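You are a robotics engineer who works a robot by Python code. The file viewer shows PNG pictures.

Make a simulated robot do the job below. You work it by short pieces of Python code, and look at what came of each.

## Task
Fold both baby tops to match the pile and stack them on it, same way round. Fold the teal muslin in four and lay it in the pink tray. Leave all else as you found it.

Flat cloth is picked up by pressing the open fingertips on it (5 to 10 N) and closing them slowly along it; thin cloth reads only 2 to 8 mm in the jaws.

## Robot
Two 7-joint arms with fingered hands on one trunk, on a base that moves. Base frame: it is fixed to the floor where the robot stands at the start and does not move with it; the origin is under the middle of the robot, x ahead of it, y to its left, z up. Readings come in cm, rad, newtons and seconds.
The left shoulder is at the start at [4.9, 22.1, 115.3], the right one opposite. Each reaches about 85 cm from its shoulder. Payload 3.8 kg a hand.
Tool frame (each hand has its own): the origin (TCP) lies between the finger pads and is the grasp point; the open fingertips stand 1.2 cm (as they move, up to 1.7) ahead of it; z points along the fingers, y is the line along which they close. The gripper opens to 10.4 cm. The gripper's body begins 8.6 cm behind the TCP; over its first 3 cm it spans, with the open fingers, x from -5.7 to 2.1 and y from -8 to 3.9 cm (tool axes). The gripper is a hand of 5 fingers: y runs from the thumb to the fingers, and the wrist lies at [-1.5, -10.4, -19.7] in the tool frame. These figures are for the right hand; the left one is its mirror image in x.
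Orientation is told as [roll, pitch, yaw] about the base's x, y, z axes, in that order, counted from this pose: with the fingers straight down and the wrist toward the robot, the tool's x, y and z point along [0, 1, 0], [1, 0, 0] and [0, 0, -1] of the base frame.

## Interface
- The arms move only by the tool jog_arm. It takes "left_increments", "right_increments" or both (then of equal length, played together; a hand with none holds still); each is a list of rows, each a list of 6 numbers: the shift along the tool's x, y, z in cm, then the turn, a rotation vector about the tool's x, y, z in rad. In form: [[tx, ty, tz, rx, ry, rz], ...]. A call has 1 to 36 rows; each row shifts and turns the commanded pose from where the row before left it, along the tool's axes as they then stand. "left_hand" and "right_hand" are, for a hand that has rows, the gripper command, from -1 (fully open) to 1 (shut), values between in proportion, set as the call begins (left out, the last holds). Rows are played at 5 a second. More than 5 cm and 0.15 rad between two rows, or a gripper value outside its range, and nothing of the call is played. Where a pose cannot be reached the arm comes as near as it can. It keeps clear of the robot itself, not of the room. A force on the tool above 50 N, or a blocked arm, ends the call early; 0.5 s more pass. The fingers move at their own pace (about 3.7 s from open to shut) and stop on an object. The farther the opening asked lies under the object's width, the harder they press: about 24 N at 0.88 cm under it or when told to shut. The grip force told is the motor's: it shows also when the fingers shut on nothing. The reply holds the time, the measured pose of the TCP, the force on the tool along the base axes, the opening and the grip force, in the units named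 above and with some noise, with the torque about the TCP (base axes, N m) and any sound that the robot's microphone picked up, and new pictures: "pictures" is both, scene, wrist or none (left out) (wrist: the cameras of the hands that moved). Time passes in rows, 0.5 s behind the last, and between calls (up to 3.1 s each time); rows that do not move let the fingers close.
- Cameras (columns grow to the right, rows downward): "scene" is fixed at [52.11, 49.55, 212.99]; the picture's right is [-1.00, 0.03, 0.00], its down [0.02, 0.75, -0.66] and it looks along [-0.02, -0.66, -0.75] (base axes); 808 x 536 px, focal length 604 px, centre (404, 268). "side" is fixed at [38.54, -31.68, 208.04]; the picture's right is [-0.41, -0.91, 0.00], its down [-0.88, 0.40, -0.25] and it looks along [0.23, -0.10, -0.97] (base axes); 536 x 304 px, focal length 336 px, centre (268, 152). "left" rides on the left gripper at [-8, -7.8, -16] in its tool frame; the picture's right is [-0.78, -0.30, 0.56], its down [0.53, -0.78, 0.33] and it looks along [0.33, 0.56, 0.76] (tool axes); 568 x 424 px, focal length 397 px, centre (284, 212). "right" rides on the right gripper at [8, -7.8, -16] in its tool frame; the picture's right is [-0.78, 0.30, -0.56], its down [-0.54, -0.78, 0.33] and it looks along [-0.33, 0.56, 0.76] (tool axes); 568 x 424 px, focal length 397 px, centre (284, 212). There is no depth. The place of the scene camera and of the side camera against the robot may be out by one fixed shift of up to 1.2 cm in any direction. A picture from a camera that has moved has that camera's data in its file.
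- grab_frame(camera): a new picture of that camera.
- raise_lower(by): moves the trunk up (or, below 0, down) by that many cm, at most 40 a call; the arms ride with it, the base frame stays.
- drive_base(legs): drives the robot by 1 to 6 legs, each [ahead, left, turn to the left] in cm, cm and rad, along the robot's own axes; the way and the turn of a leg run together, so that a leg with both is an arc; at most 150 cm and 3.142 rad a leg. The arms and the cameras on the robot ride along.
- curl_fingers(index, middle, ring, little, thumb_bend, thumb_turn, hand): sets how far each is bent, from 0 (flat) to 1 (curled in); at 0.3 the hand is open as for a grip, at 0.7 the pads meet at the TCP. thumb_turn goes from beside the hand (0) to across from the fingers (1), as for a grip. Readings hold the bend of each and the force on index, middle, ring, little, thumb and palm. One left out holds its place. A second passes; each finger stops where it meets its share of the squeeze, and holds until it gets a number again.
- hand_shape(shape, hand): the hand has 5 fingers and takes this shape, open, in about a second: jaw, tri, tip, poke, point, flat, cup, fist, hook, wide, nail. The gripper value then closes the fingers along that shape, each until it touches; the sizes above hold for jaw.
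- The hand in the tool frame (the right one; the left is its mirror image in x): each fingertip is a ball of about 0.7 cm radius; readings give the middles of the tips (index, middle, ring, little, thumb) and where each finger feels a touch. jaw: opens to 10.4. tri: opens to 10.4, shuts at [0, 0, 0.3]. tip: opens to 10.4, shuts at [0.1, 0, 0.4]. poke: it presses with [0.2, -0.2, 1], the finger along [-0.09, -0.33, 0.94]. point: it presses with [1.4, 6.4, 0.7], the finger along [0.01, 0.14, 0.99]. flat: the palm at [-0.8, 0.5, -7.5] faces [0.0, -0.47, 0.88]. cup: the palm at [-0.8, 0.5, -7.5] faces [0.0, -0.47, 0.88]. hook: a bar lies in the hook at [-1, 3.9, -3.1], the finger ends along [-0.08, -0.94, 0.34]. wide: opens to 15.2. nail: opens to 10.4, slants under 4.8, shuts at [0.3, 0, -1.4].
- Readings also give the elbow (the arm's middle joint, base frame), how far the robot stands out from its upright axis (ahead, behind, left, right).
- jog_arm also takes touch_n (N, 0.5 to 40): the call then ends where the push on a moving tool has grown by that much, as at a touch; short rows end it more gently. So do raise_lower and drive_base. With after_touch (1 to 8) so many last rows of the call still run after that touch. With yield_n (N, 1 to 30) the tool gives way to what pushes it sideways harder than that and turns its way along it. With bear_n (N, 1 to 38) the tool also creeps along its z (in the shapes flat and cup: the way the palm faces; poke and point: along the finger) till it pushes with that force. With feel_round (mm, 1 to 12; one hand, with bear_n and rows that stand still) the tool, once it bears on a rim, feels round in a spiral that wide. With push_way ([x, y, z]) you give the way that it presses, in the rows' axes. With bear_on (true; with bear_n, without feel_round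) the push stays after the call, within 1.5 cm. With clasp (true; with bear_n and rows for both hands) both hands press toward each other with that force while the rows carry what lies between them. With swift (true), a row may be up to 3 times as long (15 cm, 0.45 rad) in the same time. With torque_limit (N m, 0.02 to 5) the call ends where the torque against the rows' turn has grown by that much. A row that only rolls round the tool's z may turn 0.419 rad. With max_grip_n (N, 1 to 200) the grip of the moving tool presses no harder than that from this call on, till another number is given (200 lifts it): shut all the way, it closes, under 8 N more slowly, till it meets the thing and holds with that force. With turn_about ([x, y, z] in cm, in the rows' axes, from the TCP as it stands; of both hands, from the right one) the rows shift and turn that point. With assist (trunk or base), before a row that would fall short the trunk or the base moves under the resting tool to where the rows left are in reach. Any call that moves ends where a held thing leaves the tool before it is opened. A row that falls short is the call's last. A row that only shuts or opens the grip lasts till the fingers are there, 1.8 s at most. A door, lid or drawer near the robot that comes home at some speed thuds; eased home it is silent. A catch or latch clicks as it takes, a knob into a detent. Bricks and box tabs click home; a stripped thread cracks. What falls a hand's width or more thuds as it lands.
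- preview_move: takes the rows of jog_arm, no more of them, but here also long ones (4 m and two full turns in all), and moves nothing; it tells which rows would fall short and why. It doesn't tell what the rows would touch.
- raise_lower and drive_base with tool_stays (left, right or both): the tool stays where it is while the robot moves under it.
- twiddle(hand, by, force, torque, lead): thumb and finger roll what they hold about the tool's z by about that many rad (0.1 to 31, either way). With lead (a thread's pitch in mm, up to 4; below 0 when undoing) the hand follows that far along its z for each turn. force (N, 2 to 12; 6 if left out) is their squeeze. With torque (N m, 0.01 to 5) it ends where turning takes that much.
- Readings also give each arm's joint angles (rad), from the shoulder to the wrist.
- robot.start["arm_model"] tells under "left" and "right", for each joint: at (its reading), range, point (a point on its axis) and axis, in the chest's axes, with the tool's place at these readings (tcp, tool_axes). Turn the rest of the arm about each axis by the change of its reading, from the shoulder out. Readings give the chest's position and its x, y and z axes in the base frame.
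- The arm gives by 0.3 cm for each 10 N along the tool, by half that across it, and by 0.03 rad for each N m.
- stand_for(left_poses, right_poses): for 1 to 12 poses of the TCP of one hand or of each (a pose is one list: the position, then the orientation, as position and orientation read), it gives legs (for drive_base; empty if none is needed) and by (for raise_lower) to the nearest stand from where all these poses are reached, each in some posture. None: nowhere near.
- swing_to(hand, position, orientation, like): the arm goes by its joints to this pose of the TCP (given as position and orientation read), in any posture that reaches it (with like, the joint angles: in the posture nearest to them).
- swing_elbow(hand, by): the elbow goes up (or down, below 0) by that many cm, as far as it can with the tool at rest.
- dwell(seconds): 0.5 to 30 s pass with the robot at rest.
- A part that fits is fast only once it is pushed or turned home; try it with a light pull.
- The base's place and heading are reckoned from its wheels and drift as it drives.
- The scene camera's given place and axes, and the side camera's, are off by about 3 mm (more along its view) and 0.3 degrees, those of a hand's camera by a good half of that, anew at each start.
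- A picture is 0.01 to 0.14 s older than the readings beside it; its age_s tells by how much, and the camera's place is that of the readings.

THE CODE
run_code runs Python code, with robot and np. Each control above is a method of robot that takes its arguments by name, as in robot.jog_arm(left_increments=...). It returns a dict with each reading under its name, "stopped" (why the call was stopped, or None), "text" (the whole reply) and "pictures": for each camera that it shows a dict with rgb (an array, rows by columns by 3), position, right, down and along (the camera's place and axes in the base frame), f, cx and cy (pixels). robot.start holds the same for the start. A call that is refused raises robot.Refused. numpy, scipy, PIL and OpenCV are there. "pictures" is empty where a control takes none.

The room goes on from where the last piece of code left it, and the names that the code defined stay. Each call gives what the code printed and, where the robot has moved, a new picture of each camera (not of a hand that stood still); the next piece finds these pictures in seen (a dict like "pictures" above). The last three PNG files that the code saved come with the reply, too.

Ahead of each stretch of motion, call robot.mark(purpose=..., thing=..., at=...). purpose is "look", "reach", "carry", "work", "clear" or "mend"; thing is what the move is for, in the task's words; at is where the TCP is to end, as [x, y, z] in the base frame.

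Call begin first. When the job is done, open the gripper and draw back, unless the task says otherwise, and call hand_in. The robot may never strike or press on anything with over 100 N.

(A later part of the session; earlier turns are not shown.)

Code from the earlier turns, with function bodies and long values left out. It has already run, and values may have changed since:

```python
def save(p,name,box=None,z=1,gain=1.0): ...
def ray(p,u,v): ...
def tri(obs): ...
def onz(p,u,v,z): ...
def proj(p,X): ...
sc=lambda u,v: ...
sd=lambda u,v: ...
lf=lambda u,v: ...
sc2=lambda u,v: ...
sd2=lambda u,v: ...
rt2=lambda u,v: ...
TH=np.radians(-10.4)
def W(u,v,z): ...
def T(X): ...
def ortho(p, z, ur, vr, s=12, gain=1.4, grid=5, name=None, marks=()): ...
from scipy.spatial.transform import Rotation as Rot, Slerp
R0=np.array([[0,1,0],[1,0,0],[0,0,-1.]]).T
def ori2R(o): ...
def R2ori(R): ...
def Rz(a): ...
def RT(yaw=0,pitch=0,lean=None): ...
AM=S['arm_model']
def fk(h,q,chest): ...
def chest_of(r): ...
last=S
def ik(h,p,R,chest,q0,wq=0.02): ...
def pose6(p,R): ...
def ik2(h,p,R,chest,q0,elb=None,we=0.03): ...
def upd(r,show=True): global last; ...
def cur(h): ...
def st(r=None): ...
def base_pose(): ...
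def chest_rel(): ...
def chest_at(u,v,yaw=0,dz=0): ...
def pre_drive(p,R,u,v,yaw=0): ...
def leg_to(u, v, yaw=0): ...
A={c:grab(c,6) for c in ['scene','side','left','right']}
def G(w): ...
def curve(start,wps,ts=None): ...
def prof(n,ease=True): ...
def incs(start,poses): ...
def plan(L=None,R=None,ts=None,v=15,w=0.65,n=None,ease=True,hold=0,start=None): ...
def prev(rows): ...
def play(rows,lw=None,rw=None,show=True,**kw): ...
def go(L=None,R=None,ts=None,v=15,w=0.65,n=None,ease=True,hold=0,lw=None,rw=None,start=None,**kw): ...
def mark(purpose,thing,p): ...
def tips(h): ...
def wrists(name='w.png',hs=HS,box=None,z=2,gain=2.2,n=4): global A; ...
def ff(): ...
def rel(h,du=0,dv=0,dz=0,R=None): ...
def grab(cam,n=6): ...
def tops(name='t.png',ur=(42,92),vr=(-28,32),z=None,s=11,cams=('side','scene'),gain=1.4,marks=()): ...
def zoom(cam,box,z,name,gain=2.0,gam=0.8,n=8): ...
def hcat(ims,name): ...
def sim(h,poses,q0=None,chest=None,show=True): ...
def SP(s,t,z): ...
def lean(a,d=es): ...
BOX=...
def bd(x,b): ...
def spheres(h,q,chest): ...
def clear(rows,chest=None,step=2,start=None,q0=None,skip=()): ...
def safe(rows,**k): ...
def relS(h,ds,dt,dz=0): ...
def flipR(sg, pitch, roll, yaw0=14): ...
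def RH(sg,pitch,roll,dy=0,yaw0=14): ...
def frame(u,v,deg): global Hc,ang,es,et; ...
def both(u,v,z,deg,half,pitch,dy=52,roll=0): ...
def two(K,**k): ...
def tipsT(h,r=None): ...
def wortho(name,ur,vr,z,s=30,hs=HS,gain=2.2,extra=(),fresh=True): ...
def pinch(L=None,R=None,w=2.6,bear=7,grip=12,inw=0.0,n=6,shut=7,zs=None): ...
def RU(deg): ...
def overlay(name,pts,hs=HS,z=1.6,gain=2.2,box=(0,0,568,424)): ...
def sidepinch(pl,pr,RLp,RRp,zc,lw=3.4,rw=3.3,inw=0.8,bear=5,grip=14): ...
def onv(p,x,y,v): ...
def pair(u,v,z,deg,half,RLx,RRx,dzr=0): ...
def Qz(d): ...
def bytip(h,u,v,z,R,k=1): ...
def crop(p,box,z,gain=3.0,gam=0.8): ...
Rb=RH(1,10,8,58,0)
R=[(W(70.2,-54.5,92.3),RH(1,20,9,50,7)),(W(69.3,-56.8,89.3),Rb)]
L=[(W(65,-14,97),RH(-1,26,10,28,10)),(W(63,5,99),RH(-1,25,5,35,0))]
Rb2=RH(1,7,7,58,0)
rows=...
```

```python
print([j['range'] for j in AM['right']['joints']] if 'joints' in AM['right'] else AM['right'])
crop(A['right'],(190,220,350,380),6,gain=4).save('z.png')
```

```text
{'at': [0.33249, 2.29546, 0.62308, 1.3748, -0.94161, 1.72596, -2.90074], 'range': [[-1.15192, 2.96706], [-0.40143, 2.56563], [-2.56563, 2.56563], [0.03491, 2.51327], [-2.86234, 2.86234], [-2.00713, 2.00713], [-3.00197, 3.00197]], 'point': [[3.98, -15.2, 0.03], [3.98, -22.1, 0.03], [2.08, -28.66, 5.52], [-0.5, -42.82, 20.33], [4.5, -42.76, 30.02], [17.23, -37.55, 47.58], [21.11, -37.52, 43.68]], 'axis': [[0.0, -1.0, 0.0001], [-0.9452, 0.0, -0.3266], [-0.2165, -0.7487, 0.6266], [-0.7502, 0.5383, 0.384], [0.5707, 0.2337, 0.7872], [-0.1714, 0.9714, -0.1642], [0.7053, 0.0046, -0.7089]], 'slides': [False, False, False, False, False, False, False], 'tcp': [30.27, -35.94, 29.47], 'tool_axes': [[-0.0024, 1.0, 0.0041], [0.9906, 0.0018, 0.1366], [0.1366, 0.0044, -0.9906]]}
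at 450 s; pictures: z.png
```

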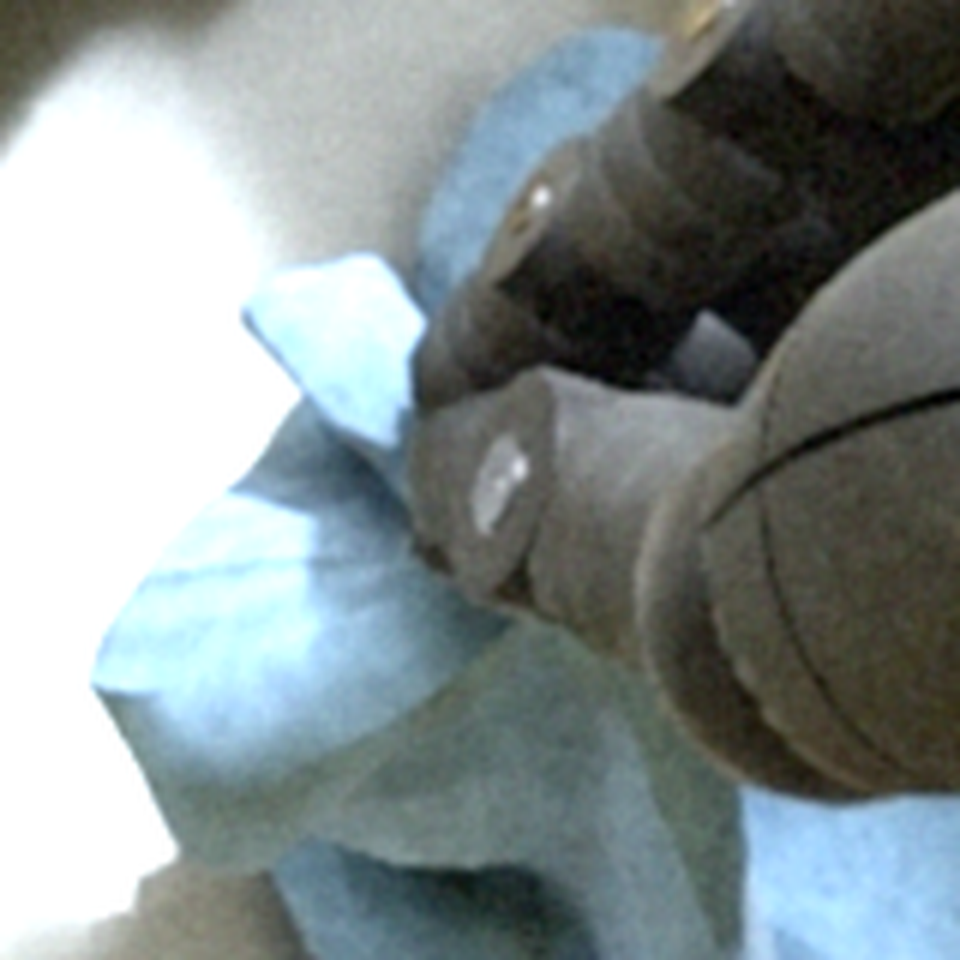

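```python
def jpath(h,q0,q1,chest=None,n=10):
    chest=chest or chest_of(last);q0=np.array(q0);q1=np.array(q1)
    for s in np.linspace(0,1,n+1):
        q=q0+(q1-q0)*s;p,R,P=fk(h,q,chest);worst={}
        for n_,c,r_ in spheres(h,q,chest):
            for bn,b in BOX.items():
                d=bd(T(c),b)-r_
                if d<worst.get(bn,(5,))[0]: worst[bn]=(round(float(d),1),n_)
        print(round(s,1),T(p).round(0),'z',T(R[:,2]).round(2),'elb',T(P[3]).round(0),worst)
ch=chest_of(last)
Rt=RT(15,45)
tg=(W(60,-55,142),Rt)
print('jog family');sim('right',[(W(61,-58,105),RH(1,14,5,62,0)),(W(59,-57,118),RT(22,25)),(W(59,-56,130),RT(18,36)),tg])
for seed in ([1.6,0.7,-0.9,1.7,1.2,-1.2,-0.3],[1.4,1.5,-0.9,1.9,1.8,-1.2,-0.8]):
    q,e=ik2('right',tg[0],tg[1],ch,seed);print(q,e)
    jpath('right',last['right_joint angles'],q)
```

```text
jog family
[ 61. -58. 105.] q [ 0.7   2.12 -0.98  2.08 -0.25  0.41  1.84] err 0.0 elb [ 17. -64. 133.] wr [ 47. -66. 120.]
[ 59. -57. 118.] q [ 1.03  2.28 -0.92  2.16 -0.44  0.55  2.31] err 0.0 elb [ 10. -62. 133.] wr [ 43. -65. 131.]
[ 59. -56. 130.] q [ 1.12  2.33 -0.73  2.13 -0.42  0.56  2.51] err 0.0 elb [  8. -61. 133.] wr [ 40. -64. 140.]
[ 60. -55. 142.] q [ 0.98  2.36 -0.43  1.97 -0.34  0.54  2.64] err 0.0 elb [  9. -60. 136.] wr [ 40. -62. 149.]
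[ 0.34  1.38  0.84  1.97  1.64 -1.24  0.15] 0.00019986719325013443
0.0 [ 64. -58.  95.] z [ 0.22  0.06 -0.97] elb [ 23. -67. 127.] {'rwall': (3.4, 'elbow')}
0.1 [ 71. -56. 103.] z [ 0.49  0.08 -0.87] elb [ 24. -67. 126.] {'rwall': (3.2, 'elbow'), 'shelf': (3.1, 'knuck')}
0.2 [ 76. -56. 112.] z [ 0.67  0.07 -0.73] elb [ 24. -67. 126.] {'rwall': (3.1, 'elbow'), 'shelf': (-2.5, 'knuck')}
0.3 [ 79. -56. 120.] z [ 0.79  0.02 -0.61] elb [ 25. -67. 125.] {'rwall': (3.1, 'elbow'), 'shelf': (0.9, 'thumb')}
0.4 [ 79. -57. 127.] z [ 0.84 -0.03 -0.54] elb [ 25. -67. 124.] {'rwall': (3.0, 'elbow')}
0.5 [ 78. -58. 132.] z [ 0.86 -0.07 -0.51] elb [ 26. -67. 124.] {'rwall': (3.0, 'elbow')}
0.6 [ 77. -59. 136.] z [ 0.84 -0.07 -0.54] elb [ 26. -68. 123.] {'rwall': (3.0, 'elbow')}
0.7 [ 74. -59. 138.] z [ 0.81 -0.04 -0.58] elb [ 26. -68. 122.] {'rwall': (3.0, 'elbow')}
0.8 [ 70. -58. 140.] z [ 0.77  0.03 -0.64] elb [ 26. -68. 121.] {'rwall': (3.0, 'elbow')}
0.9 [ 66. -57. 141.] z [ 0.73  0.11 -0.68] elb [ 26. -67. 120.] {'rwall': (3.0, 'elbow')}
1.0 [ 60. -55. 142.] z [ 0.68  0.18 -0.71] elb [ 26. -67. 119.] {'rwall': (3.1, 'elbow')}
[ 1.8   1.77 -0.8   1.97  1.86 -0.99  0.1 ] 0.00026402472903402344
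0.0 [ 64. -58.  95.] z [ 0.22  0.06 -0.97] elb [ 23. -67. 127.] {'rwall': (3.4, 'elbow')}
0.1 [ 70. -58. 103.] z [ 0.46  0.07 -0.88] elb [ 22. -67. 127.] {'rwall': (3.3, 'elbow'), 'shelf': (3.8, 'knuck')}
0.2 [ 73. -60. 111.] z [ 0.64  0.04 -0.77] elb [ 22. -67. 127.] {'rwall': (3.3, 'elbow'), 'shelf': (-2.7, 'knuck')}
0.3 [ 75. -62. 118.] z [ 0.75 -0.02 -0.66] elb [ 21. -67. 126.] {'rwall': (3.3, 'elbow'), 'shelf': (1.5, 'thumb')}
0.4 [ 76. -64. 124.] z [ 0.8  -0.08 -0.59] elb [ 21. -67. 126.] {'rwall': (3.3, 'elbow')}
0.5 [ 75. -65. 129.] z [ 0.82 -0.12 -0.57] elb [ 20. -67. 125.] {'rwall': (3.3, 'elbow')}
0.6 [ 73. -65. 133.] z [ 0.81 -0.12 -0.58] elb [ 20. -67. 125.] {'rwall': (3.2, 'elbow')}
0.7 [ 71. -64. 136.] z [ 0.79 -0.08 -0.61] elb [ 20. -67. 125.] {'rwall': (3.2, 'elbow')}
0.8 [ 68. -62. 138.] z [ 0.76 -0.   -0.65] elb [ 20. -67. 124.] {'rwall': (3.2, 'elbow')}
0.9 [ 65. -59. 140.] z [ 0.72  0.09 -0.68] elb [ 20. -67. 124.] {'rwall': (3.2, 'elbow')}
1.0 [ 60. -55. 142.] z [ 0.68  0.18 -0.71] elb [ 19. -67. 123.] {'rwall': (3.2, 'elbow')}
at 450 s; pictures: none, as the robot has not moved
```

```python
R=[(W(60.5,-58,105),RH(1,15,4,60,0)),(W(58.5,-57.5,118),RT(30,27)),(W(58.5,-56.5,131),RT(30,38)),(W(61,-56,144),RT(30,48))]
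rows=plan(None,R,ts=[0.24,0.49,0.74,1],v=16)
print(len(rows['right']))
if safe(rows):
    play(rows)
    print(last['right_fingertips'])
    zoom('scene',(280,60,520,340),4,'z.png',gain=2.6)
    zoom('side',(260,60,460,220),5,'y.png',gain=2.2)
```

```text
20
 clearance right {'rwall': (np.float64(3.4), 'elbow', 0)} ikerr 0.0
preview 20 rows: every row is in reach
right fingertips at the last pose, as now bent (base frame): [[50.4, -65.8, 143.9], [51.0, -67.0, 144.0], [51.0, -68.8, 144.1], [50.7, -70.5, 144.9], [49.9, -66.4, 143.4]]
t 454.4 stopped None
  L uvz [63.07  4.99 99.02] rpy [  5. -28. -57.] F [ 0.3 -0.2  0.3] w 3.44 g 0.1 elb [ 25.  35. 122.] q [ 0.92  1.63 -1.19  2.18  2.5  -0.34 -1.29]
  R uvz [ 61.14 -56.03 144.04] rpy [  0. -48.  30.] F [ 0.1  0.1 -1.4] w 0.0 g 13.9 elb [ 14. -63. 135.] q [ 0.84  2.2  -0.36  1.7  -0.04  0.79  2.27]
  TEXT: ["right joints allow a turn about the tool's z of: [0.524, -1.571]", 'stops so far: 1']
[[0.2, 0.19, 0.33], [-1.11, 0.42, 0.48], [-2.87, -0.02, 0.05], [-4.39, 0.15, -1.26], [-0.21, -0.55, 0.33]]
at 456 s; pictures: scene, right, side, z.png, y.png
```

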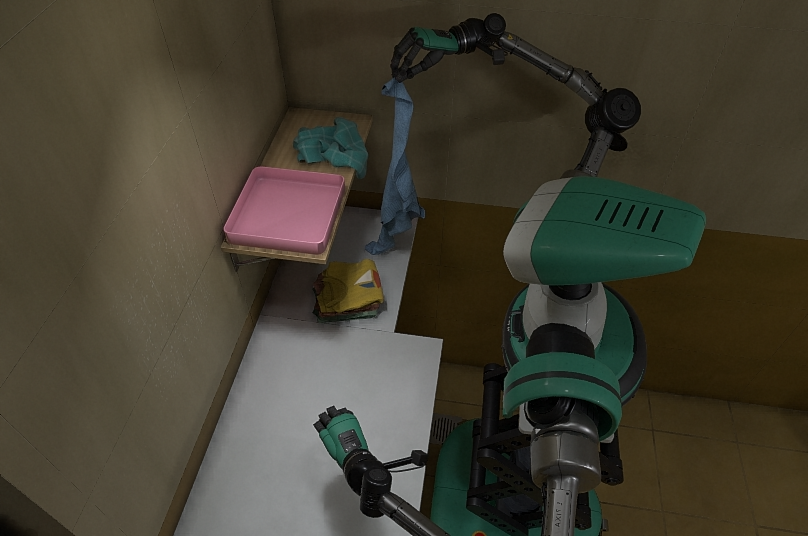

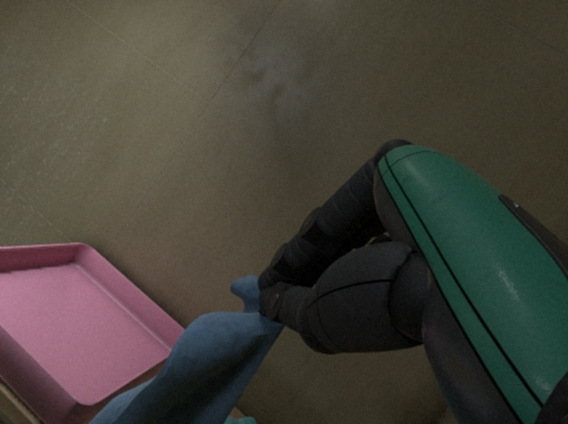

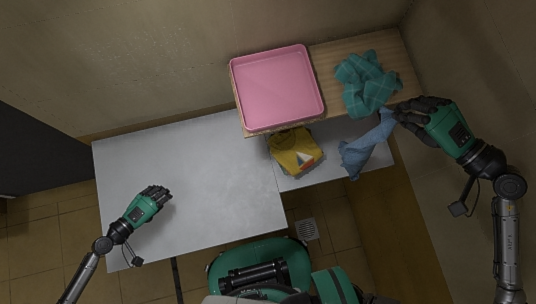

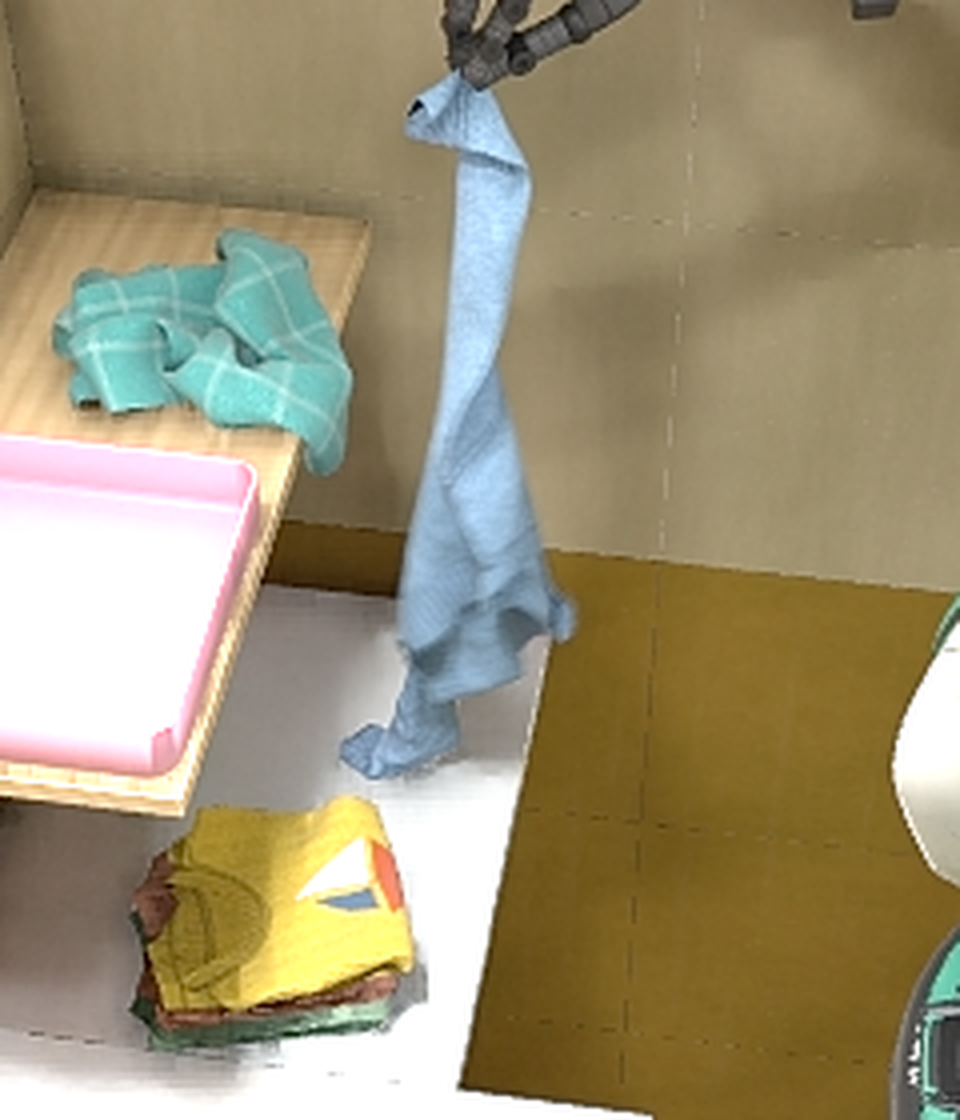

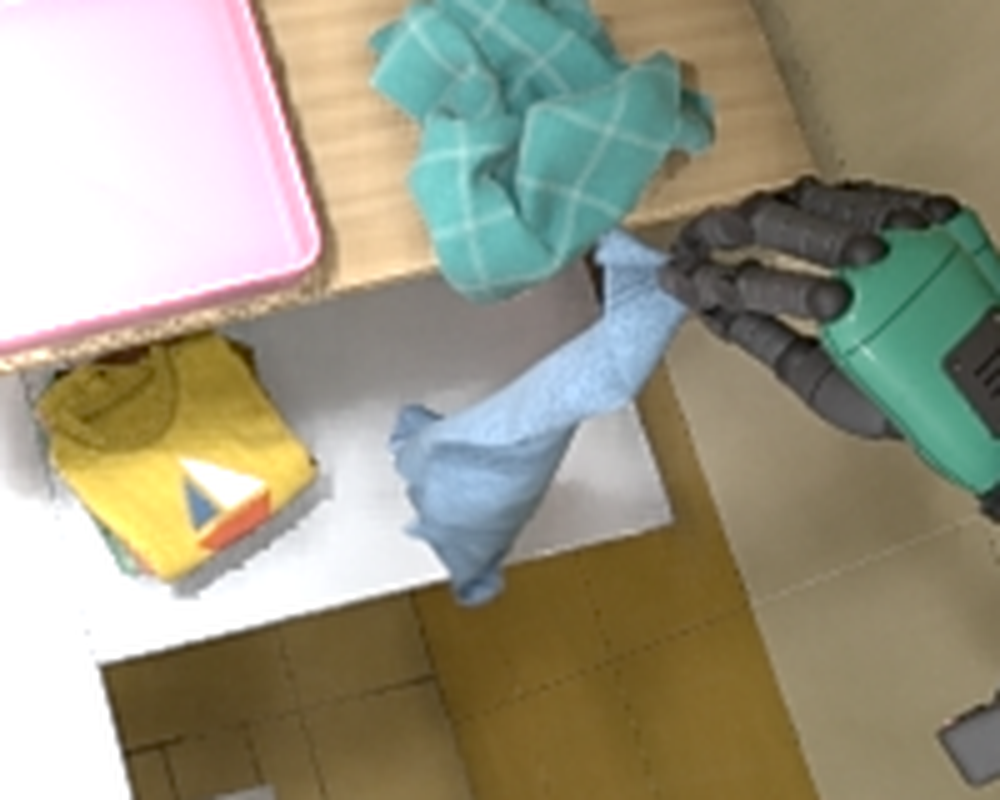

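```python
mark('carry','blue baby top',W(60,-14,158))
R=[(W(58.5,-55,152),RT(30,53)),(W(56,-48,158),RT(32,57)),(W(57,-37,158),RT(35,57))]
rows=plan(None,R,ts=[0.33,0.66,1],v=12)
print(len(rows['right']))
if safe(rows):
    r=play(rows)
    if not r['stopped']:
        r=upd(robot.drive_base(legs=[leg_to(23,5.5,0)]))
        print(T(base_pose()[0]),np.degrees(base_pose()[1]-TH))
    print(last['right_fingertips'])
    A['scene']=grab('scene',8);A['side']=grab('side',8);A['left']=grab('left',8)
    c=proj(A['scene'],cur('right')[0]+W(0,0,-32));print(c)
    crop(A['scene'],(int(c[0])-90,int(c[1])-170,int(c[0])+90,int(c[1])+130),4,gain=2.6).save('z.png')
    crop(A['left'],(0,0,568,424),2,gain=3).save('y.png')
```

```text
18
 clearance right {'rwall': (np.float64(3.4), 'wrist', 0)} ikerr 0.0
preview 18 rows: every row is in reach
right fingertips at the last pose, as now bent (base frame): [[49.7, -46.3, 158.0], [50.5, -47.4, 158.1], [50.6, -49.2, 158.0], [50.4, -51.0, 158.8], [49.5, -46.9, 157.3]]
t 460.6 stopped None
  L uvz [63.06  5.01 99.02] rpy [  5. -28. -57.] F [ 0.1 -0.3  0.1] w 3.44 g 0.1 elb [ 25.  35. 122.] q [ 0.92  1.63 -1.19  2.18  2.5  -0.34 -1.29]
  R uvz [ 57.06 -36.95 157.92] rpy [  0. -57.  35.] F [ 0.1  0.  -1.4] w 0.0 g 14.0 elb [ 12. -56. 142.] q [0.69 2.46 0.11 1.8  0.2  0.55 2.52]
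  TEXT: ["right joints allow a turn about the tool's z of: [0.175, -1.92]", 'stops so far: 1']
t 462.9 stopped None
  L uvz [65.32 27.44 98.96] rpy [  5. -28. -56.] F [0.  0.  0.1] w 3.44 g 0.1 elb [ 27.  57. 122.] q [ 0.92  1.63 -1.19  2.18  2.5  -0.34 -1.29]
  R uvz [ 59.93 -14.51 157.98] rpy [ -0. -57.  36.] F [ 0.  -0.2 -1. ] w 0.0 g 13.8 elb [ 16. -35. 142.] q [0.69 2.46 0.11 1.79 0.2  0.55 2.52]
  TEXT: ['stops so far: 1']
[23.22  5.64  0.  ] 0.5451259237498416
[[0.2, 0.19, 0.33], [-1.11, 0.42, 0.48], [-2.87, -0.02, 0.05], [-4.39, 0.15, -1.26], [-0.21, -0.55, 0.33]]
[371.71 271.87]
at 465 s; pictures: scene, right, left, side, z.png, y.png
```

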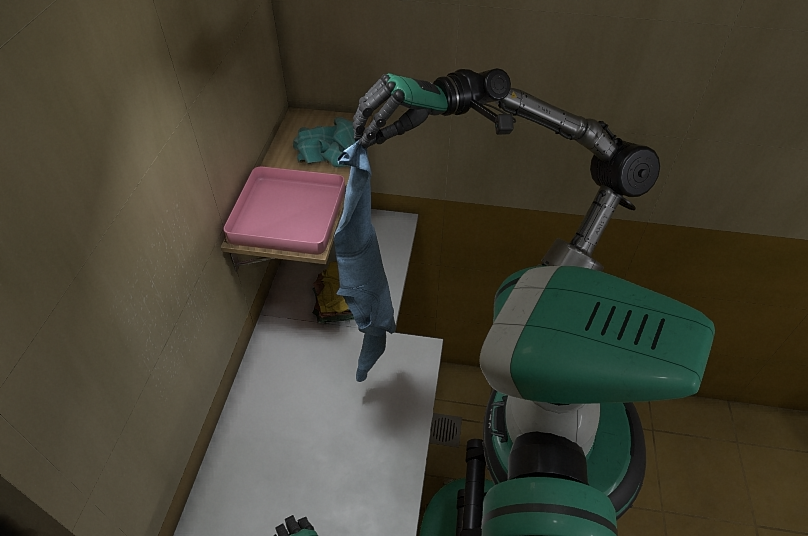

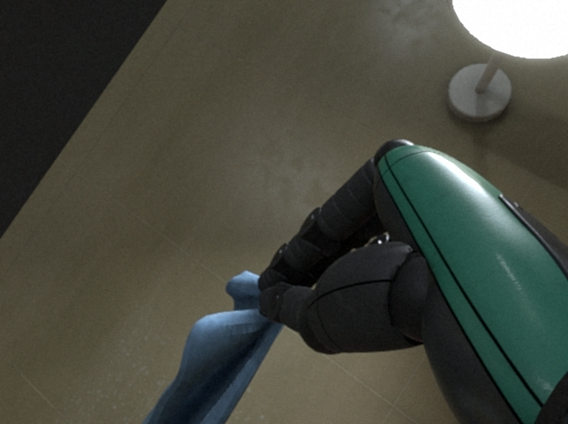

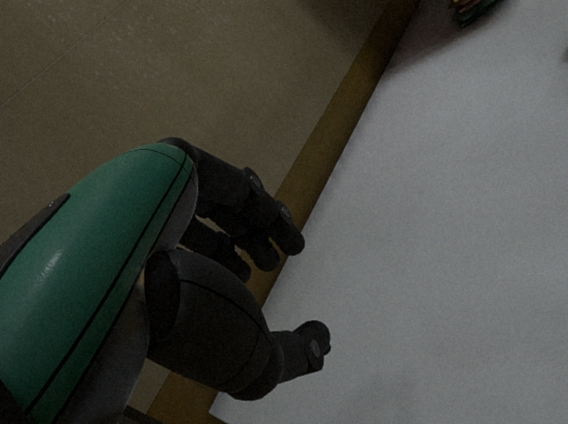

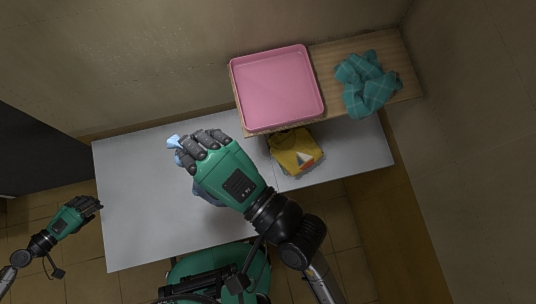

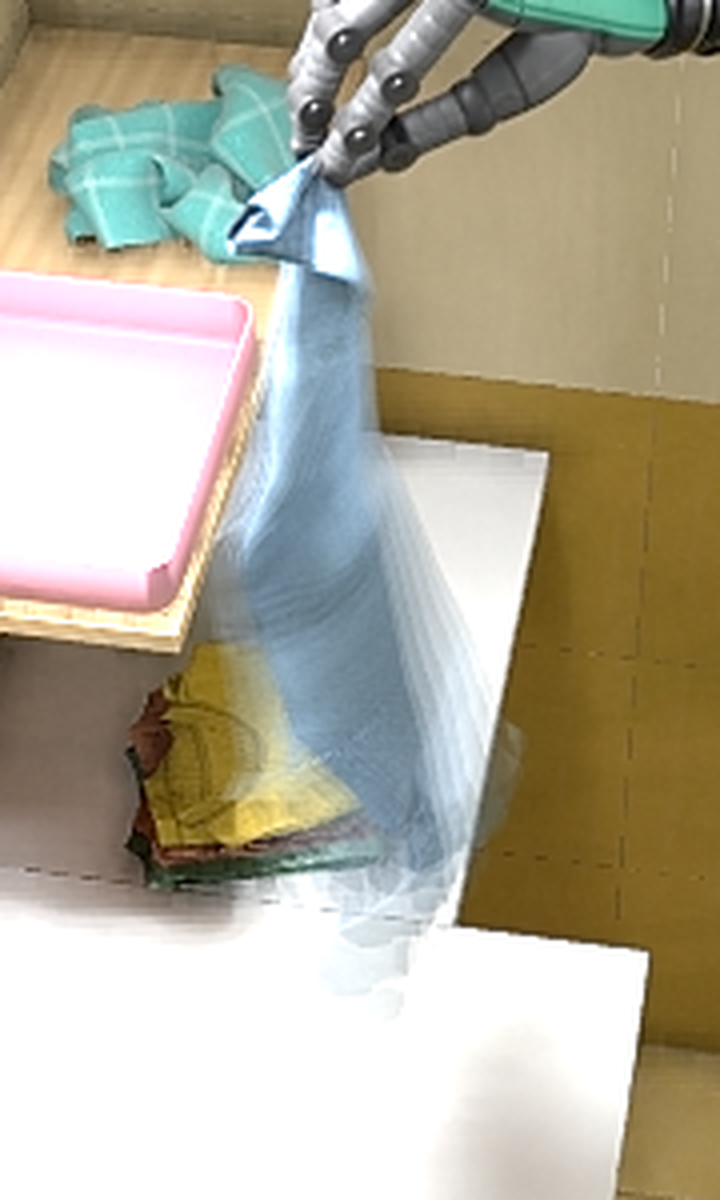

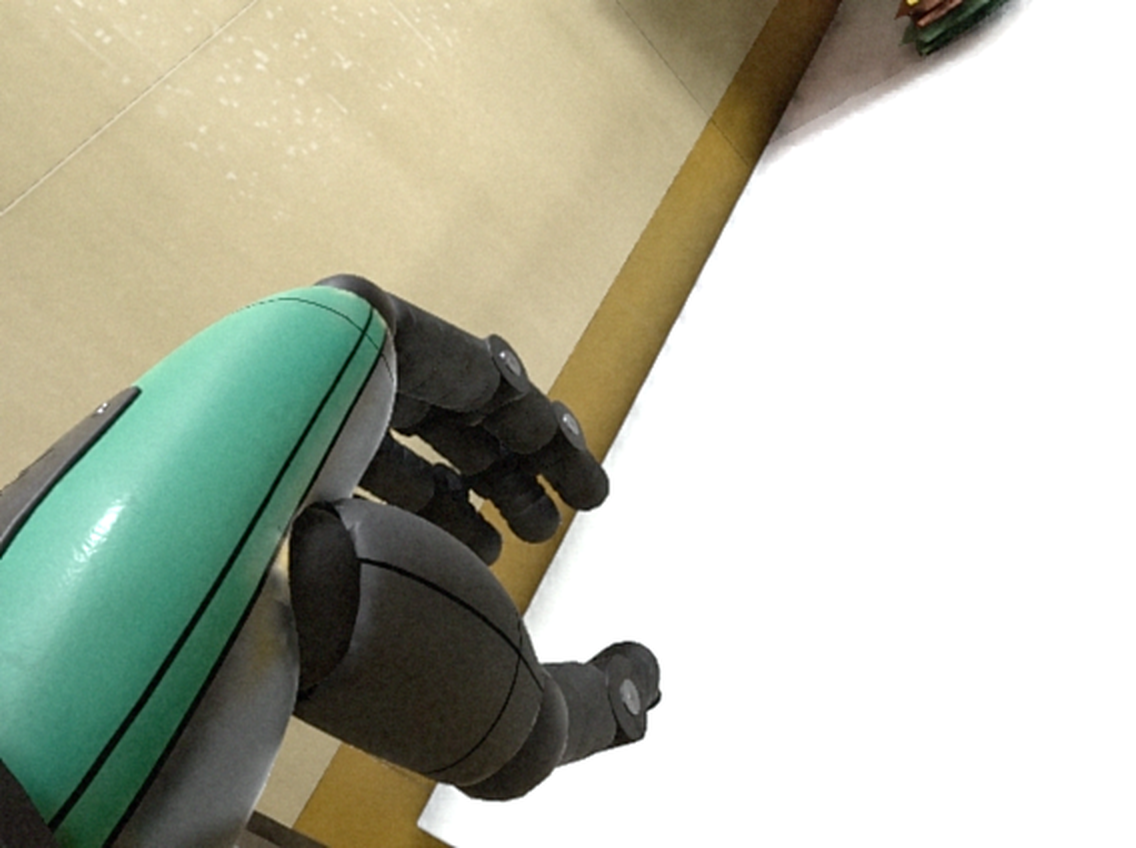

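```python
fr=[robot.grab_frame(camera='scene') for i in range(4)]
fr=[f['pictures']['scene'] if 'pictures' in f else f for f in fr]
hcat([crop(f,(315,130,415,400),4,gain=2.8) for f in fr],'z.png')
```

```text
at 469 s; pictures: z.png
```

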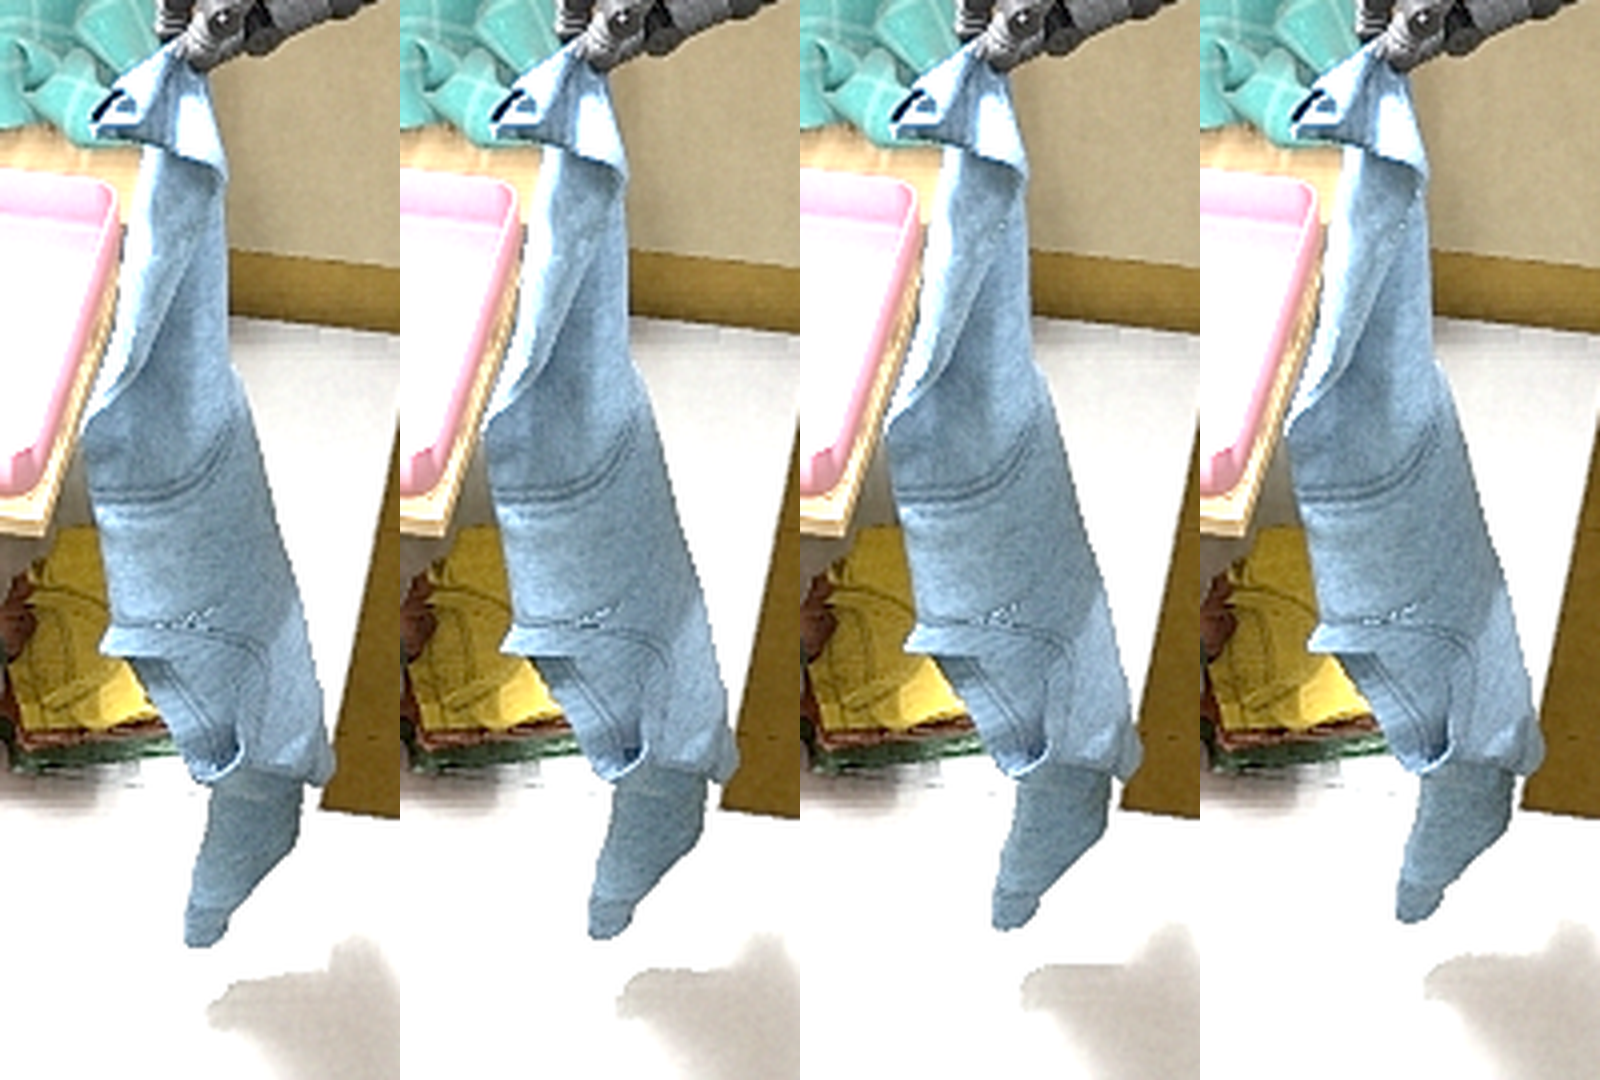

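```python
A['scene']=grab('scene',3)
o,d=ray(A['scene'],366,363);print([T(o+d*(z-o[2])/d[2]).round(1) for z in (88,90,92,94)])
print('R');sim('right',[(W(64,-4,153),RT(40,55)),(W(64,-10,143),RT(40,50)),(W(66,-14,128),RT(35,35)),(W(72,-15,120),RT(30,20)),(W(84,-15.5,116),RT(26,12)),(W(72,-17,100),RT(26,18)),(W(58,-22,86),RT(26,24))])
print('L');sim('left',[(W(64,12,92),RT(-60,15)),(W(64,2,84.3),RT(-65,7)),(W(66,25,108),RT(-45,15)),(W(72,46,120),RT(-30,15)),(W(84,46,116),RT(-26,12)),(W(72,44,100),RT(-26,18)),(W(58,39,86),RT(-26,24))])
```

```text
[array([ 63.5, -17.9,  88. ]), array([ 63.2, -16.7,  90. ]), array([ 62.9, -15.5,  92. ]), array([ 62.5, -14.2,  94. ])]
R
[ 64.  -4. 153.] q [0.44 2.46 0.37 1.92 0.2  0.28 2.52] err 0.0 elb [ 21. -34. 145.] wr [ 48. -19. 156.]
[ 64. -10. 143.] q [0.62 2.31 0.06 2.14 0.19 0.31 2.31] err 0.0 elb [ 19. -38. 140.] wr [ 48. -25. 148.]
[ 66. -14. 128.] q [ 0.57  2.34 -0.18  2.3   0.03  0.26  2.27] err 0.0 elb [ 20. -38. 141.] wr [ 51. -27. 138.]
[ 72. -15. 120.] q [ 0.11  2.48  0.02  2.12 -0.14  0.24  2.5 ] err 0.0 elb [ 29. -34. 145.] wr [ 58. -25. 135.]
[ 84. -16. 116.] q [-0.45  2.53  0.36  1.61 -0.53  0.4   2.87] err 0.0 elb [ 41. -32. 142.] wr [ 72. -23. 133.]
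[ 72. -17. 100.] q [-0.46  1.94  0.21  2.19  0.68 -0.29  1.11] err 0.0 elb [ 35. -43. 130.] wr [ 58. -25. 116.]
[ 58. -22.  86.] q [-0.61  0.23  0.45  2.29  1.18 -0.87 -0.85] err 0.0 elb [ 11. -24.  98.] wr [ 43. -31. 100.]
L
[64. 12. 92.] q [ 0.64  1.01 -0.91  2.16  1.14 -0.73 -0.13] err 0.0 elb [ 37.  51. 108.] wr [ 58.  26. 108.]
[64.  2. 84.] q [ 0.71  0.59 -1.1   1.89  0.88 -0.89 -0.08] err 0.0 elb [ 42.  42. 102.] wr [ 60.  14. 103.]
[ 66.  25. 108.] q [ 0.48  1.37 -0.26  2.27  1.56 -0.9  -0.04] err 0.0 elb [ 31.  56. 117.] wr [ 56.  37. 124.]
[ 72.  46. 120.] q [ 0.81  1.44 -0.23  1.7   1.82 -1.23 -0.33] err 0.0 elb [ 31.  57. 120.] wr [ 60.  55. 136.]
[ 84.  46. 116.] q [ 1.42  1.08 -0.87  1.25  1.6  -1.21 -0.38] err 0.0 elb [ 42.  53. 120.] wr [ 72.  54. 133.]
[ 72.  44. 100.] q [ 1.06  1.66 -1.19  1.9   1.96 -0.44 -0.5 ] err 0.0 elb [ 26.  57. 123.] wr [ 58.  52. 116.]
[58. 39. 86.] q [ 0.3   1.82 -1.19  2.17  1.5   0.42 -0.24] err 0.0 elb [ 26.  57. 126.] wr [ 43.  48. 100.]
at 469 s; pictures: none, as the robot has not moved
```

```python
ch=chest_of(last)
for tg in [(W(62,0,152),RT(45,55)),(W(60,-2,150),RT(45,65))]:
  for seed in ([1.6,0.7,-0.5,1.9,1.2,-1.2,-0.3],[1.0,1.8,0.3,1.9,1.2,-0.6,0.8]):
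    q,e=ik2('right',tg[0],tg[1],ch,seed);print(q,e)
    jpath('right',last['right_joint angles'],q,n=6)
print('later')
q0,e=ik2('right',W(64,-10,143),RT(40,50),ch,[0.62,2.31,0.06,2.14,0.19,0.31,2.31])
q,e=ik2('right',W(64,-12,124),RT(30,25),ch,[1.1,0.7,-1.2,1.7,1.2,-1.2,-0.3]);print(q,e)
jpath('right',q0,q,n=8)
```

```text
[ 1.88  0.85 -0.65  1.98  1.42 -1.07  0.59] 0.00015050727675606978
0.0 [ 60. -14. 158.] z [ 0.68  0.48 -0.55] elb [ 16. -34. 142.] {}
0.2 [ 58. -23. 165.] z [ 0.82  0.56 -0.13] elb [ 16. -40. 136.] {}
0.3 [ 59. -31. 166.] z [0.86 0.49 0.13] elb [ 20. -44. 129.] {}
0.5 [ 63. -33. 164.] z [0.88 0.45 0.17] elb [ 26. -45. 125.] {}
0.7 [ 67. -27. 161.] z [0.85 0.53 0.01] elb [ 33. -45. 123.] {}
0.8 [ 67. -14. 157.] z [ 0.73  0.63 -0.26] elb [ 40. -42. 125.] {}
1.0 [ 62.   0. 152.] z [ 0.58  0.58 -0.57] elb [ 46. -37. 129.] {}
[-0.23  2.08  1.27  1.98  1.9  -0.52  0.52] 0.0004391401982333272
0.0 [ 60. -14. 158.] z [ 0.68  0.48 -0.55] elb [ 16. -34. 142.] {}
0.2 [ 61.  -8. 160.] z [ 0.69  0.6  -0.41] elb [ 19. -35. 143.] {}
0.3 [ 62.  -4. 162.] z [ 0.7   0.65 -0.3 ] elb [ 23. -36. 143.] {}
0.5 [ 63.  -2. 162.] z [ 0.71  0.65 -0.26] elb [ 26. -37. 142.] {}
0.7 [ 64.  -1. 160.] z [ 0.71  0.63 -0.31] elb [ 28. -38. 141.] {}
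0.8 [ 64.  -1. 156.] z [ 0.67  0.6  -0.43] elb [ 31. -39. 139.] {}
1.0 [ 62.  -0. 152.] z [ 0.58  0.58 -0.57] elb [ 32. -40. 137.] {}
[ 1.63  1.03 -0.49  2.22  1.31 -0.87  0.7 ] 0.0007210976855697234
0.0 [ 60. -14. 158.] z [ 0.68  0.48 -0.55] elb [ 16. -34. 142.] {}
0.2 [ 59. -20. 162.] z [ 0.79  0.57 -0.22] elb [ 16. -40. 137.] {}
0.3 [ 59. -25. 164.] z [0.83 0.55 0.01] elb [ 19. -43. 131.] {}
0.5 [ 61. -26. 162.] z [0.85 0.53 0.09] elb [ 24. -45. 127.] {}
0.7 [ 64. -22. 159.] z [0.83 0.56 0.01] elb [ 30. -45. 124.] {}
0.8 [ 64. -13. 155.] z [ 0.76  0.63 -0.18] elb [ 37. -44. 123.] {}
1.0 [ 60.  -2. 150.] z [ 0.64  0.64 -0.42] elb [ 43. -41. 124.] {}
[ 0.03  1.91  0.96  2.22  1.55 -0.31  0.84] 0.00046229548367359514
0.0 [ 60. -14. 158.] z [ 0.68  0.48 -0.55] elb [ 16. -34. 142.] {}
0.2 [ 61.  -9. 158.] z [ 0.66  0.6  -0.45] elb [ 19. -36. 142.] {}
0.3 [ 61.  -6. 158.] z [ 0.65  0.67 -0.36] elb [ 21. -38. 141.] {}
0.5 [ 61.  -4. 158.] z [ 0.65  0.7  -0.3 ] elb [ 24. -39. 140.] {}
0.7 [ 61.  -3. 156.] z [ 0.66  0.7  -0.29] elb [ 26. -41. 138.] {}
0.8 [ 61.  -2. 154.] z [ 0.66  0.67 -0.34] elb [ 28. -42. 136.] {}
1.0 [ 60.  -2. 150.] z [ 0.64  0.64 -0.42] elb [ 29. -43. 134.] {}
later
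[ 1.37  1.51 -0.68  2.39  1.55 -1.01  0.5 ] 0.0016806927326735545
0.0 [ 64. -10. 143.] z [ 0.59  0.49 -0.64] elb [ 19. -38. 140.] {}
0.1 [ 65. -13. 146.] z [ 0.71  0.51 -0.49] elb [ 19. -40. 137.] {}
0.2 [ 66. -17. 147.] z [ 0.79  0.47 -0.38] elb [ 19. -42. 135.] {}
0.4 [ 68. -20. 146.] z [ 0.84  0.41 -0.36] elb [ 20. -43. 132.] {}
0.5 [ 69. -21. 143.] z [ 0.84  0.35 -0.41] elb [ 21. -44. 129.] {}
0.6 [ 70. -21. 139.] z [ 0.79  0.32 -0.52] elb [ 23. -45. 127.] {}
0.8 [ 69. -19. 134.] z [ 0.69  0.3  -0.66] elb [ 25. -45. 125.] {}
0.9 [ 67. -16. 129.] z [ 0.54  0.27 -0.8 ] elb [ 28. -46. 124.] {}
1.0 [ 64. -12. 124.] z [ 0.37  0.21 -0.91] elb [ 31. -45. 123.] {}
at 469 s; pictures: none, as the robot has not moved
```

```python
def R2ori(R): return [float(x) for x in Rot.from_matrix(R@R0.T).as_euler('xyz')]
print(R2ori(cur('right')[1]),last['right_orientation'])
tg=(W(60,-1,151.5),RT(45,65))
q,e=ik2('right',tg[0],tg[1],ch,[0.03,1.91,0.96,2.22,1.55,-0.31,0.84]);print(q,e)
assert np.allclose(ori2R(R2ori(tg[1])),tg[1],atol=1e-6)
mark('carry','blue baby top',W(61,-12,141))
r=upd(robot.swing_to(hand='right',position=[float(x) for x in tg[0]],orientation=R2ori(tg[1]),like=[float(x) for x in q]))
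print(last['right_fingertips'])
R=[(W(60.5,-4,147.5),RT(44,61)),(W(61,-13,141),RT(40,52))]
L=[(W(64,19,96),RT(-58,20)),(W(62.5,9,91.5),RT(-62,12))]
rows=plan(L,R,ts=[0.45,1],v=11)
print(len(rows['left']))
if safe(rows):
    play(rows)
    crop(grab('left',4),(0,0,568,424),2,gain=2.6).save('y.png')
    tops('t.png',ur=(46,80),vr=(-24,16),s=16,z=83.3,gain=1.8)
```

```text
[-0.003999999999999976, -0.991, 0.44000000000000006] [-0.004, -0.991, 0.44]
[-0.03  1.96  1.05  2.17  1.55 -0.33  0.87] 0.0003085483970864762
Traceback (most recent call last):
  File "code164", line 7, in <module>
    r=upd(robot.swing_to(hand='right',position=[float(x) for x in tg[0]],orientation=R2ori(tg[1]),like=[float(x) for x in q]))
          ~~~~~~~~~~~~~~^^^^^^^^^^^^^^^^^^^^^^^^^^^^^^^^^^^^^^^^^^^^^^^^^^^^^^^^^^^^^^^^^^^^^^^^^^^^^^^^^^^^^^^^^^^^^^^^^^^^^
Refused: it found no way there; nothing moved
at 469 s; pictures: scene, side
```

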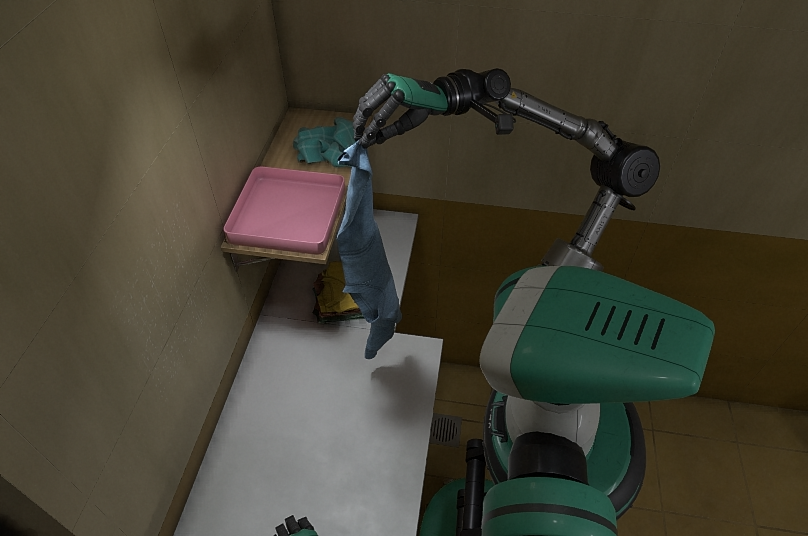

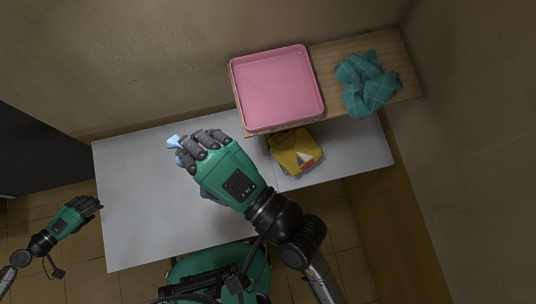

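```python
for tg in [(W(60,-1,151.5),RT(45,65)),(W(65,-4,151.5),RT(40,62)),(W(66,-6,151.5),RT(35,65))]:
    rows=plan(None,[tg],n=6);prev(rows)
    q,e=ik2('right',tg[0],tg[1],ch,[0.03,1.91,0.96,2.22,1.55,-0.31,0.84]);print(q,e)
    jpath('right',last['right_joint angles'],q,n=4)
```

```text
preview 6 rows: every row is in reach
right fingertips at the last pose, as now bent (base frame): [[58.9, -11.6, 151.6], [59.9, -12.5, 151.7], [60.3, -14.3, 151.5], [60.3, -16.1, 152.1], [58.9, -12.1, 150.9]]
[-0.03  1.96  1.05  2.17  1.55 -0.33  0.87] 0.0003085483970864762
0.0 [ 60. -14. 158.] z [ 0.68  0.48 -0.55] elb [ 16. -34. 142.] {}
0.2 [ 61.  -6. 159.] z [ 0.66  0.64 -0.4 ] elb [ 20. -37. 142.] {}
0.5 [ 61.  -3. 158.] z [ 0.65  0.7  -0.3 ] elb [ 24. -39. 141.] {}
0.8 [ 61.  -1. 156.] z [ 0.66  0.69 -0.3 ] elb [ 27. -41. 138.] {}
1.0 [ 60.  -1. 152.] z [ 0.64  0.64 -0.42] elb [ 29. -42. 135.] {}
preview 6 rows: every row is in reach
right fingertips at the last pose, as now bent (base frame): [[63.3, -15.5, 151.6], [64.2, -16.5, 151.7], [64.5, -18.3, 151.6], [64.4, -20.1, 152.2], [63.2, -16.0, 150.9]]
[-0.13  1.99  1.07  2.05  1.64 -0.38  0.69] 0.0001641980397314747
0.0 [ 60. -14. 158.] z [ 0.68  0.48 -0.55] elb [ 16. -34. 142.] {}
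0.2 [ 62.  -7. 160.] z [ 0.68  0.62 -0.38] elb [ 21. -37. 142.] {}
0.5 [ 63.  -4. 160.] z [ 0.7   0.66 -0.28] elb [ 25. -38. 141.] {}
0.8 [ 65.  -4. 157.] z [ 0.72  0.62 -0.31] elb [ 28. -40. 139.] {}
1.0 [ 65.  -4. 152.] z [ 0.68  0.57 -0.47] elb [ 31. -42. 136.] {}
preview 6 rows: every row is in reach
right fingertips at the last pose, as now bent (base frame): [[64.0, -17.6, 151.6], [64.8, -18.7, 151.7], [64.9, -20.5, 151.6], [64.6, -22.3, 152.2], [63.8, -18.1, 150.9]]
[-0.05  1.96  0.97  2.09  1.36 -0.38  0.93] 0.0002130399349789909
0.0 [ 60. -14. 158.] z [ 0.68  0.48 -0.55] elb [ 16. -34. 142.] {}
0.2 [ 62.  -8. 159.] z [ 0.69  0.61 -0.4 ] elb [ 20. -37. 142.] {}
0.5 [ 64.  -5. 159.] z [ 0.71  0.64 -0.29] elb [ 24. -39. 141.] {}
0.8 [ 65.  -5. 156.] z [ 0.75  0.59 -0.3 ] elb [ 28. -41. 138.] {}
1.0 [ 66.  -6. 152.] z [ 0.74  0.52 -0.42] elb [ 30. -42. 135.] {}
at 469 s; pictures: scene, side
```

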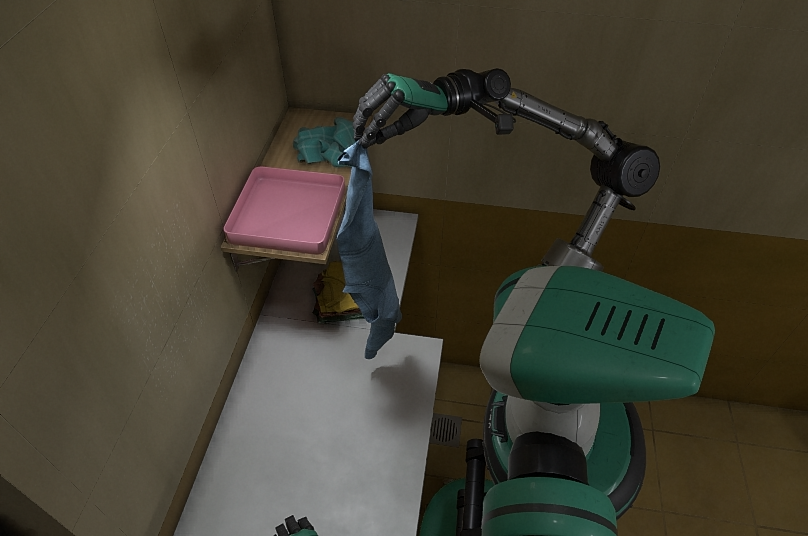

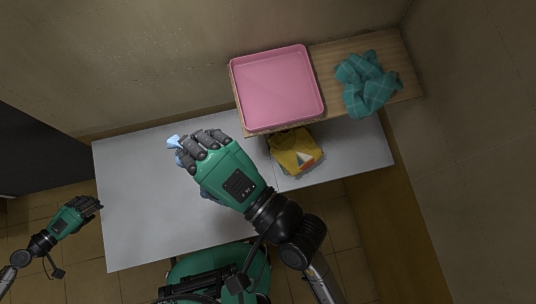

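```python
R=[(W(62,-6,155),RT(41,58)),(W(63,-2.5,150.5),RT(43,58)),(W(63,-6,146),RT(42,55)),(W(62.5,-13,141),RT(40,52))]
L=[(W(65,23,97.5),RT(-57,23)),(W(64.7,19,96),RT(-58,20)),(W(64.4,15,94),RT(-60,16)),(W(64,9,91.5),RT(-62,12))]
rows=plan(L,R,ts=[0.3,0.52,0.72,1],v=10)
print(len(rows['left']))
if safe(rows):
    play(rows)
    print(last['right_fingertips'])
    crop(grab('left',4),(0,0,568,424),2,gain=2.6).save('y.png')
    tops('t.png',ur=(46,80),vr=(-24,16),s=16,z=83.3,gain=1.8)
```

```text
20
 clearance left {} ikerr 0.0
 clearance right {} ikerr 0.0
preview 20 rows: every row is in reach
left fingertips at the last pose, as now bent (base frame): [[64.7, -5.3, 91.7], [66.3, -4.8, 91.7], [67.9, -4.2, 92.0], [69.2, -3.8, 93.3], [63.8, -0.5, 90.7]]
right fingertips at the last pose, as now bent (base frame): [[59.3, -23.8, 141.0], [60.1, -24.8, 141.0], [60.4, -26.6, 141.0], [60.4, -28.4, 141.8], [59.0, -24.4, 140.4]]
t 473.4 stopped None
  L uvz [63.89  8.89 91.51] rpy [ -0. -12. -62.] F [ 0.  -0.1  0.3] w 3.44 g 0.0 elb [ 41.  50. 111.] q [ 0.99  0.96 -1.28  2.12  1.11 -0.69  0.04]
  R uvz [ 62.41 -13.15 140.93] rpy [  0. -52.  40.] F [ 0.3  0.2 -1.4] w 0.0 g 14.0 elb [ 17. -41. 136.] q [ 0.82  2.19 -0.15  2.22  0.08  0.33  2.31]
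  TEXT: ["left joints allow a turn about the tool's z of: [3.316, -1.745]", "right joints allow a turn about the tool's z of: [0.349, -6.283]", 'stops so far: 1']
[[0.2, 0.19, 0.33], [-1.08, 0.35, 0.64], [-2.87, -0.02, 0.05], [-4.39, 0.15, -1.26], [-0.21, -0.55, 0.33]]
at 475 s; pictures: scene, right, left, side, y.png, t.png
```

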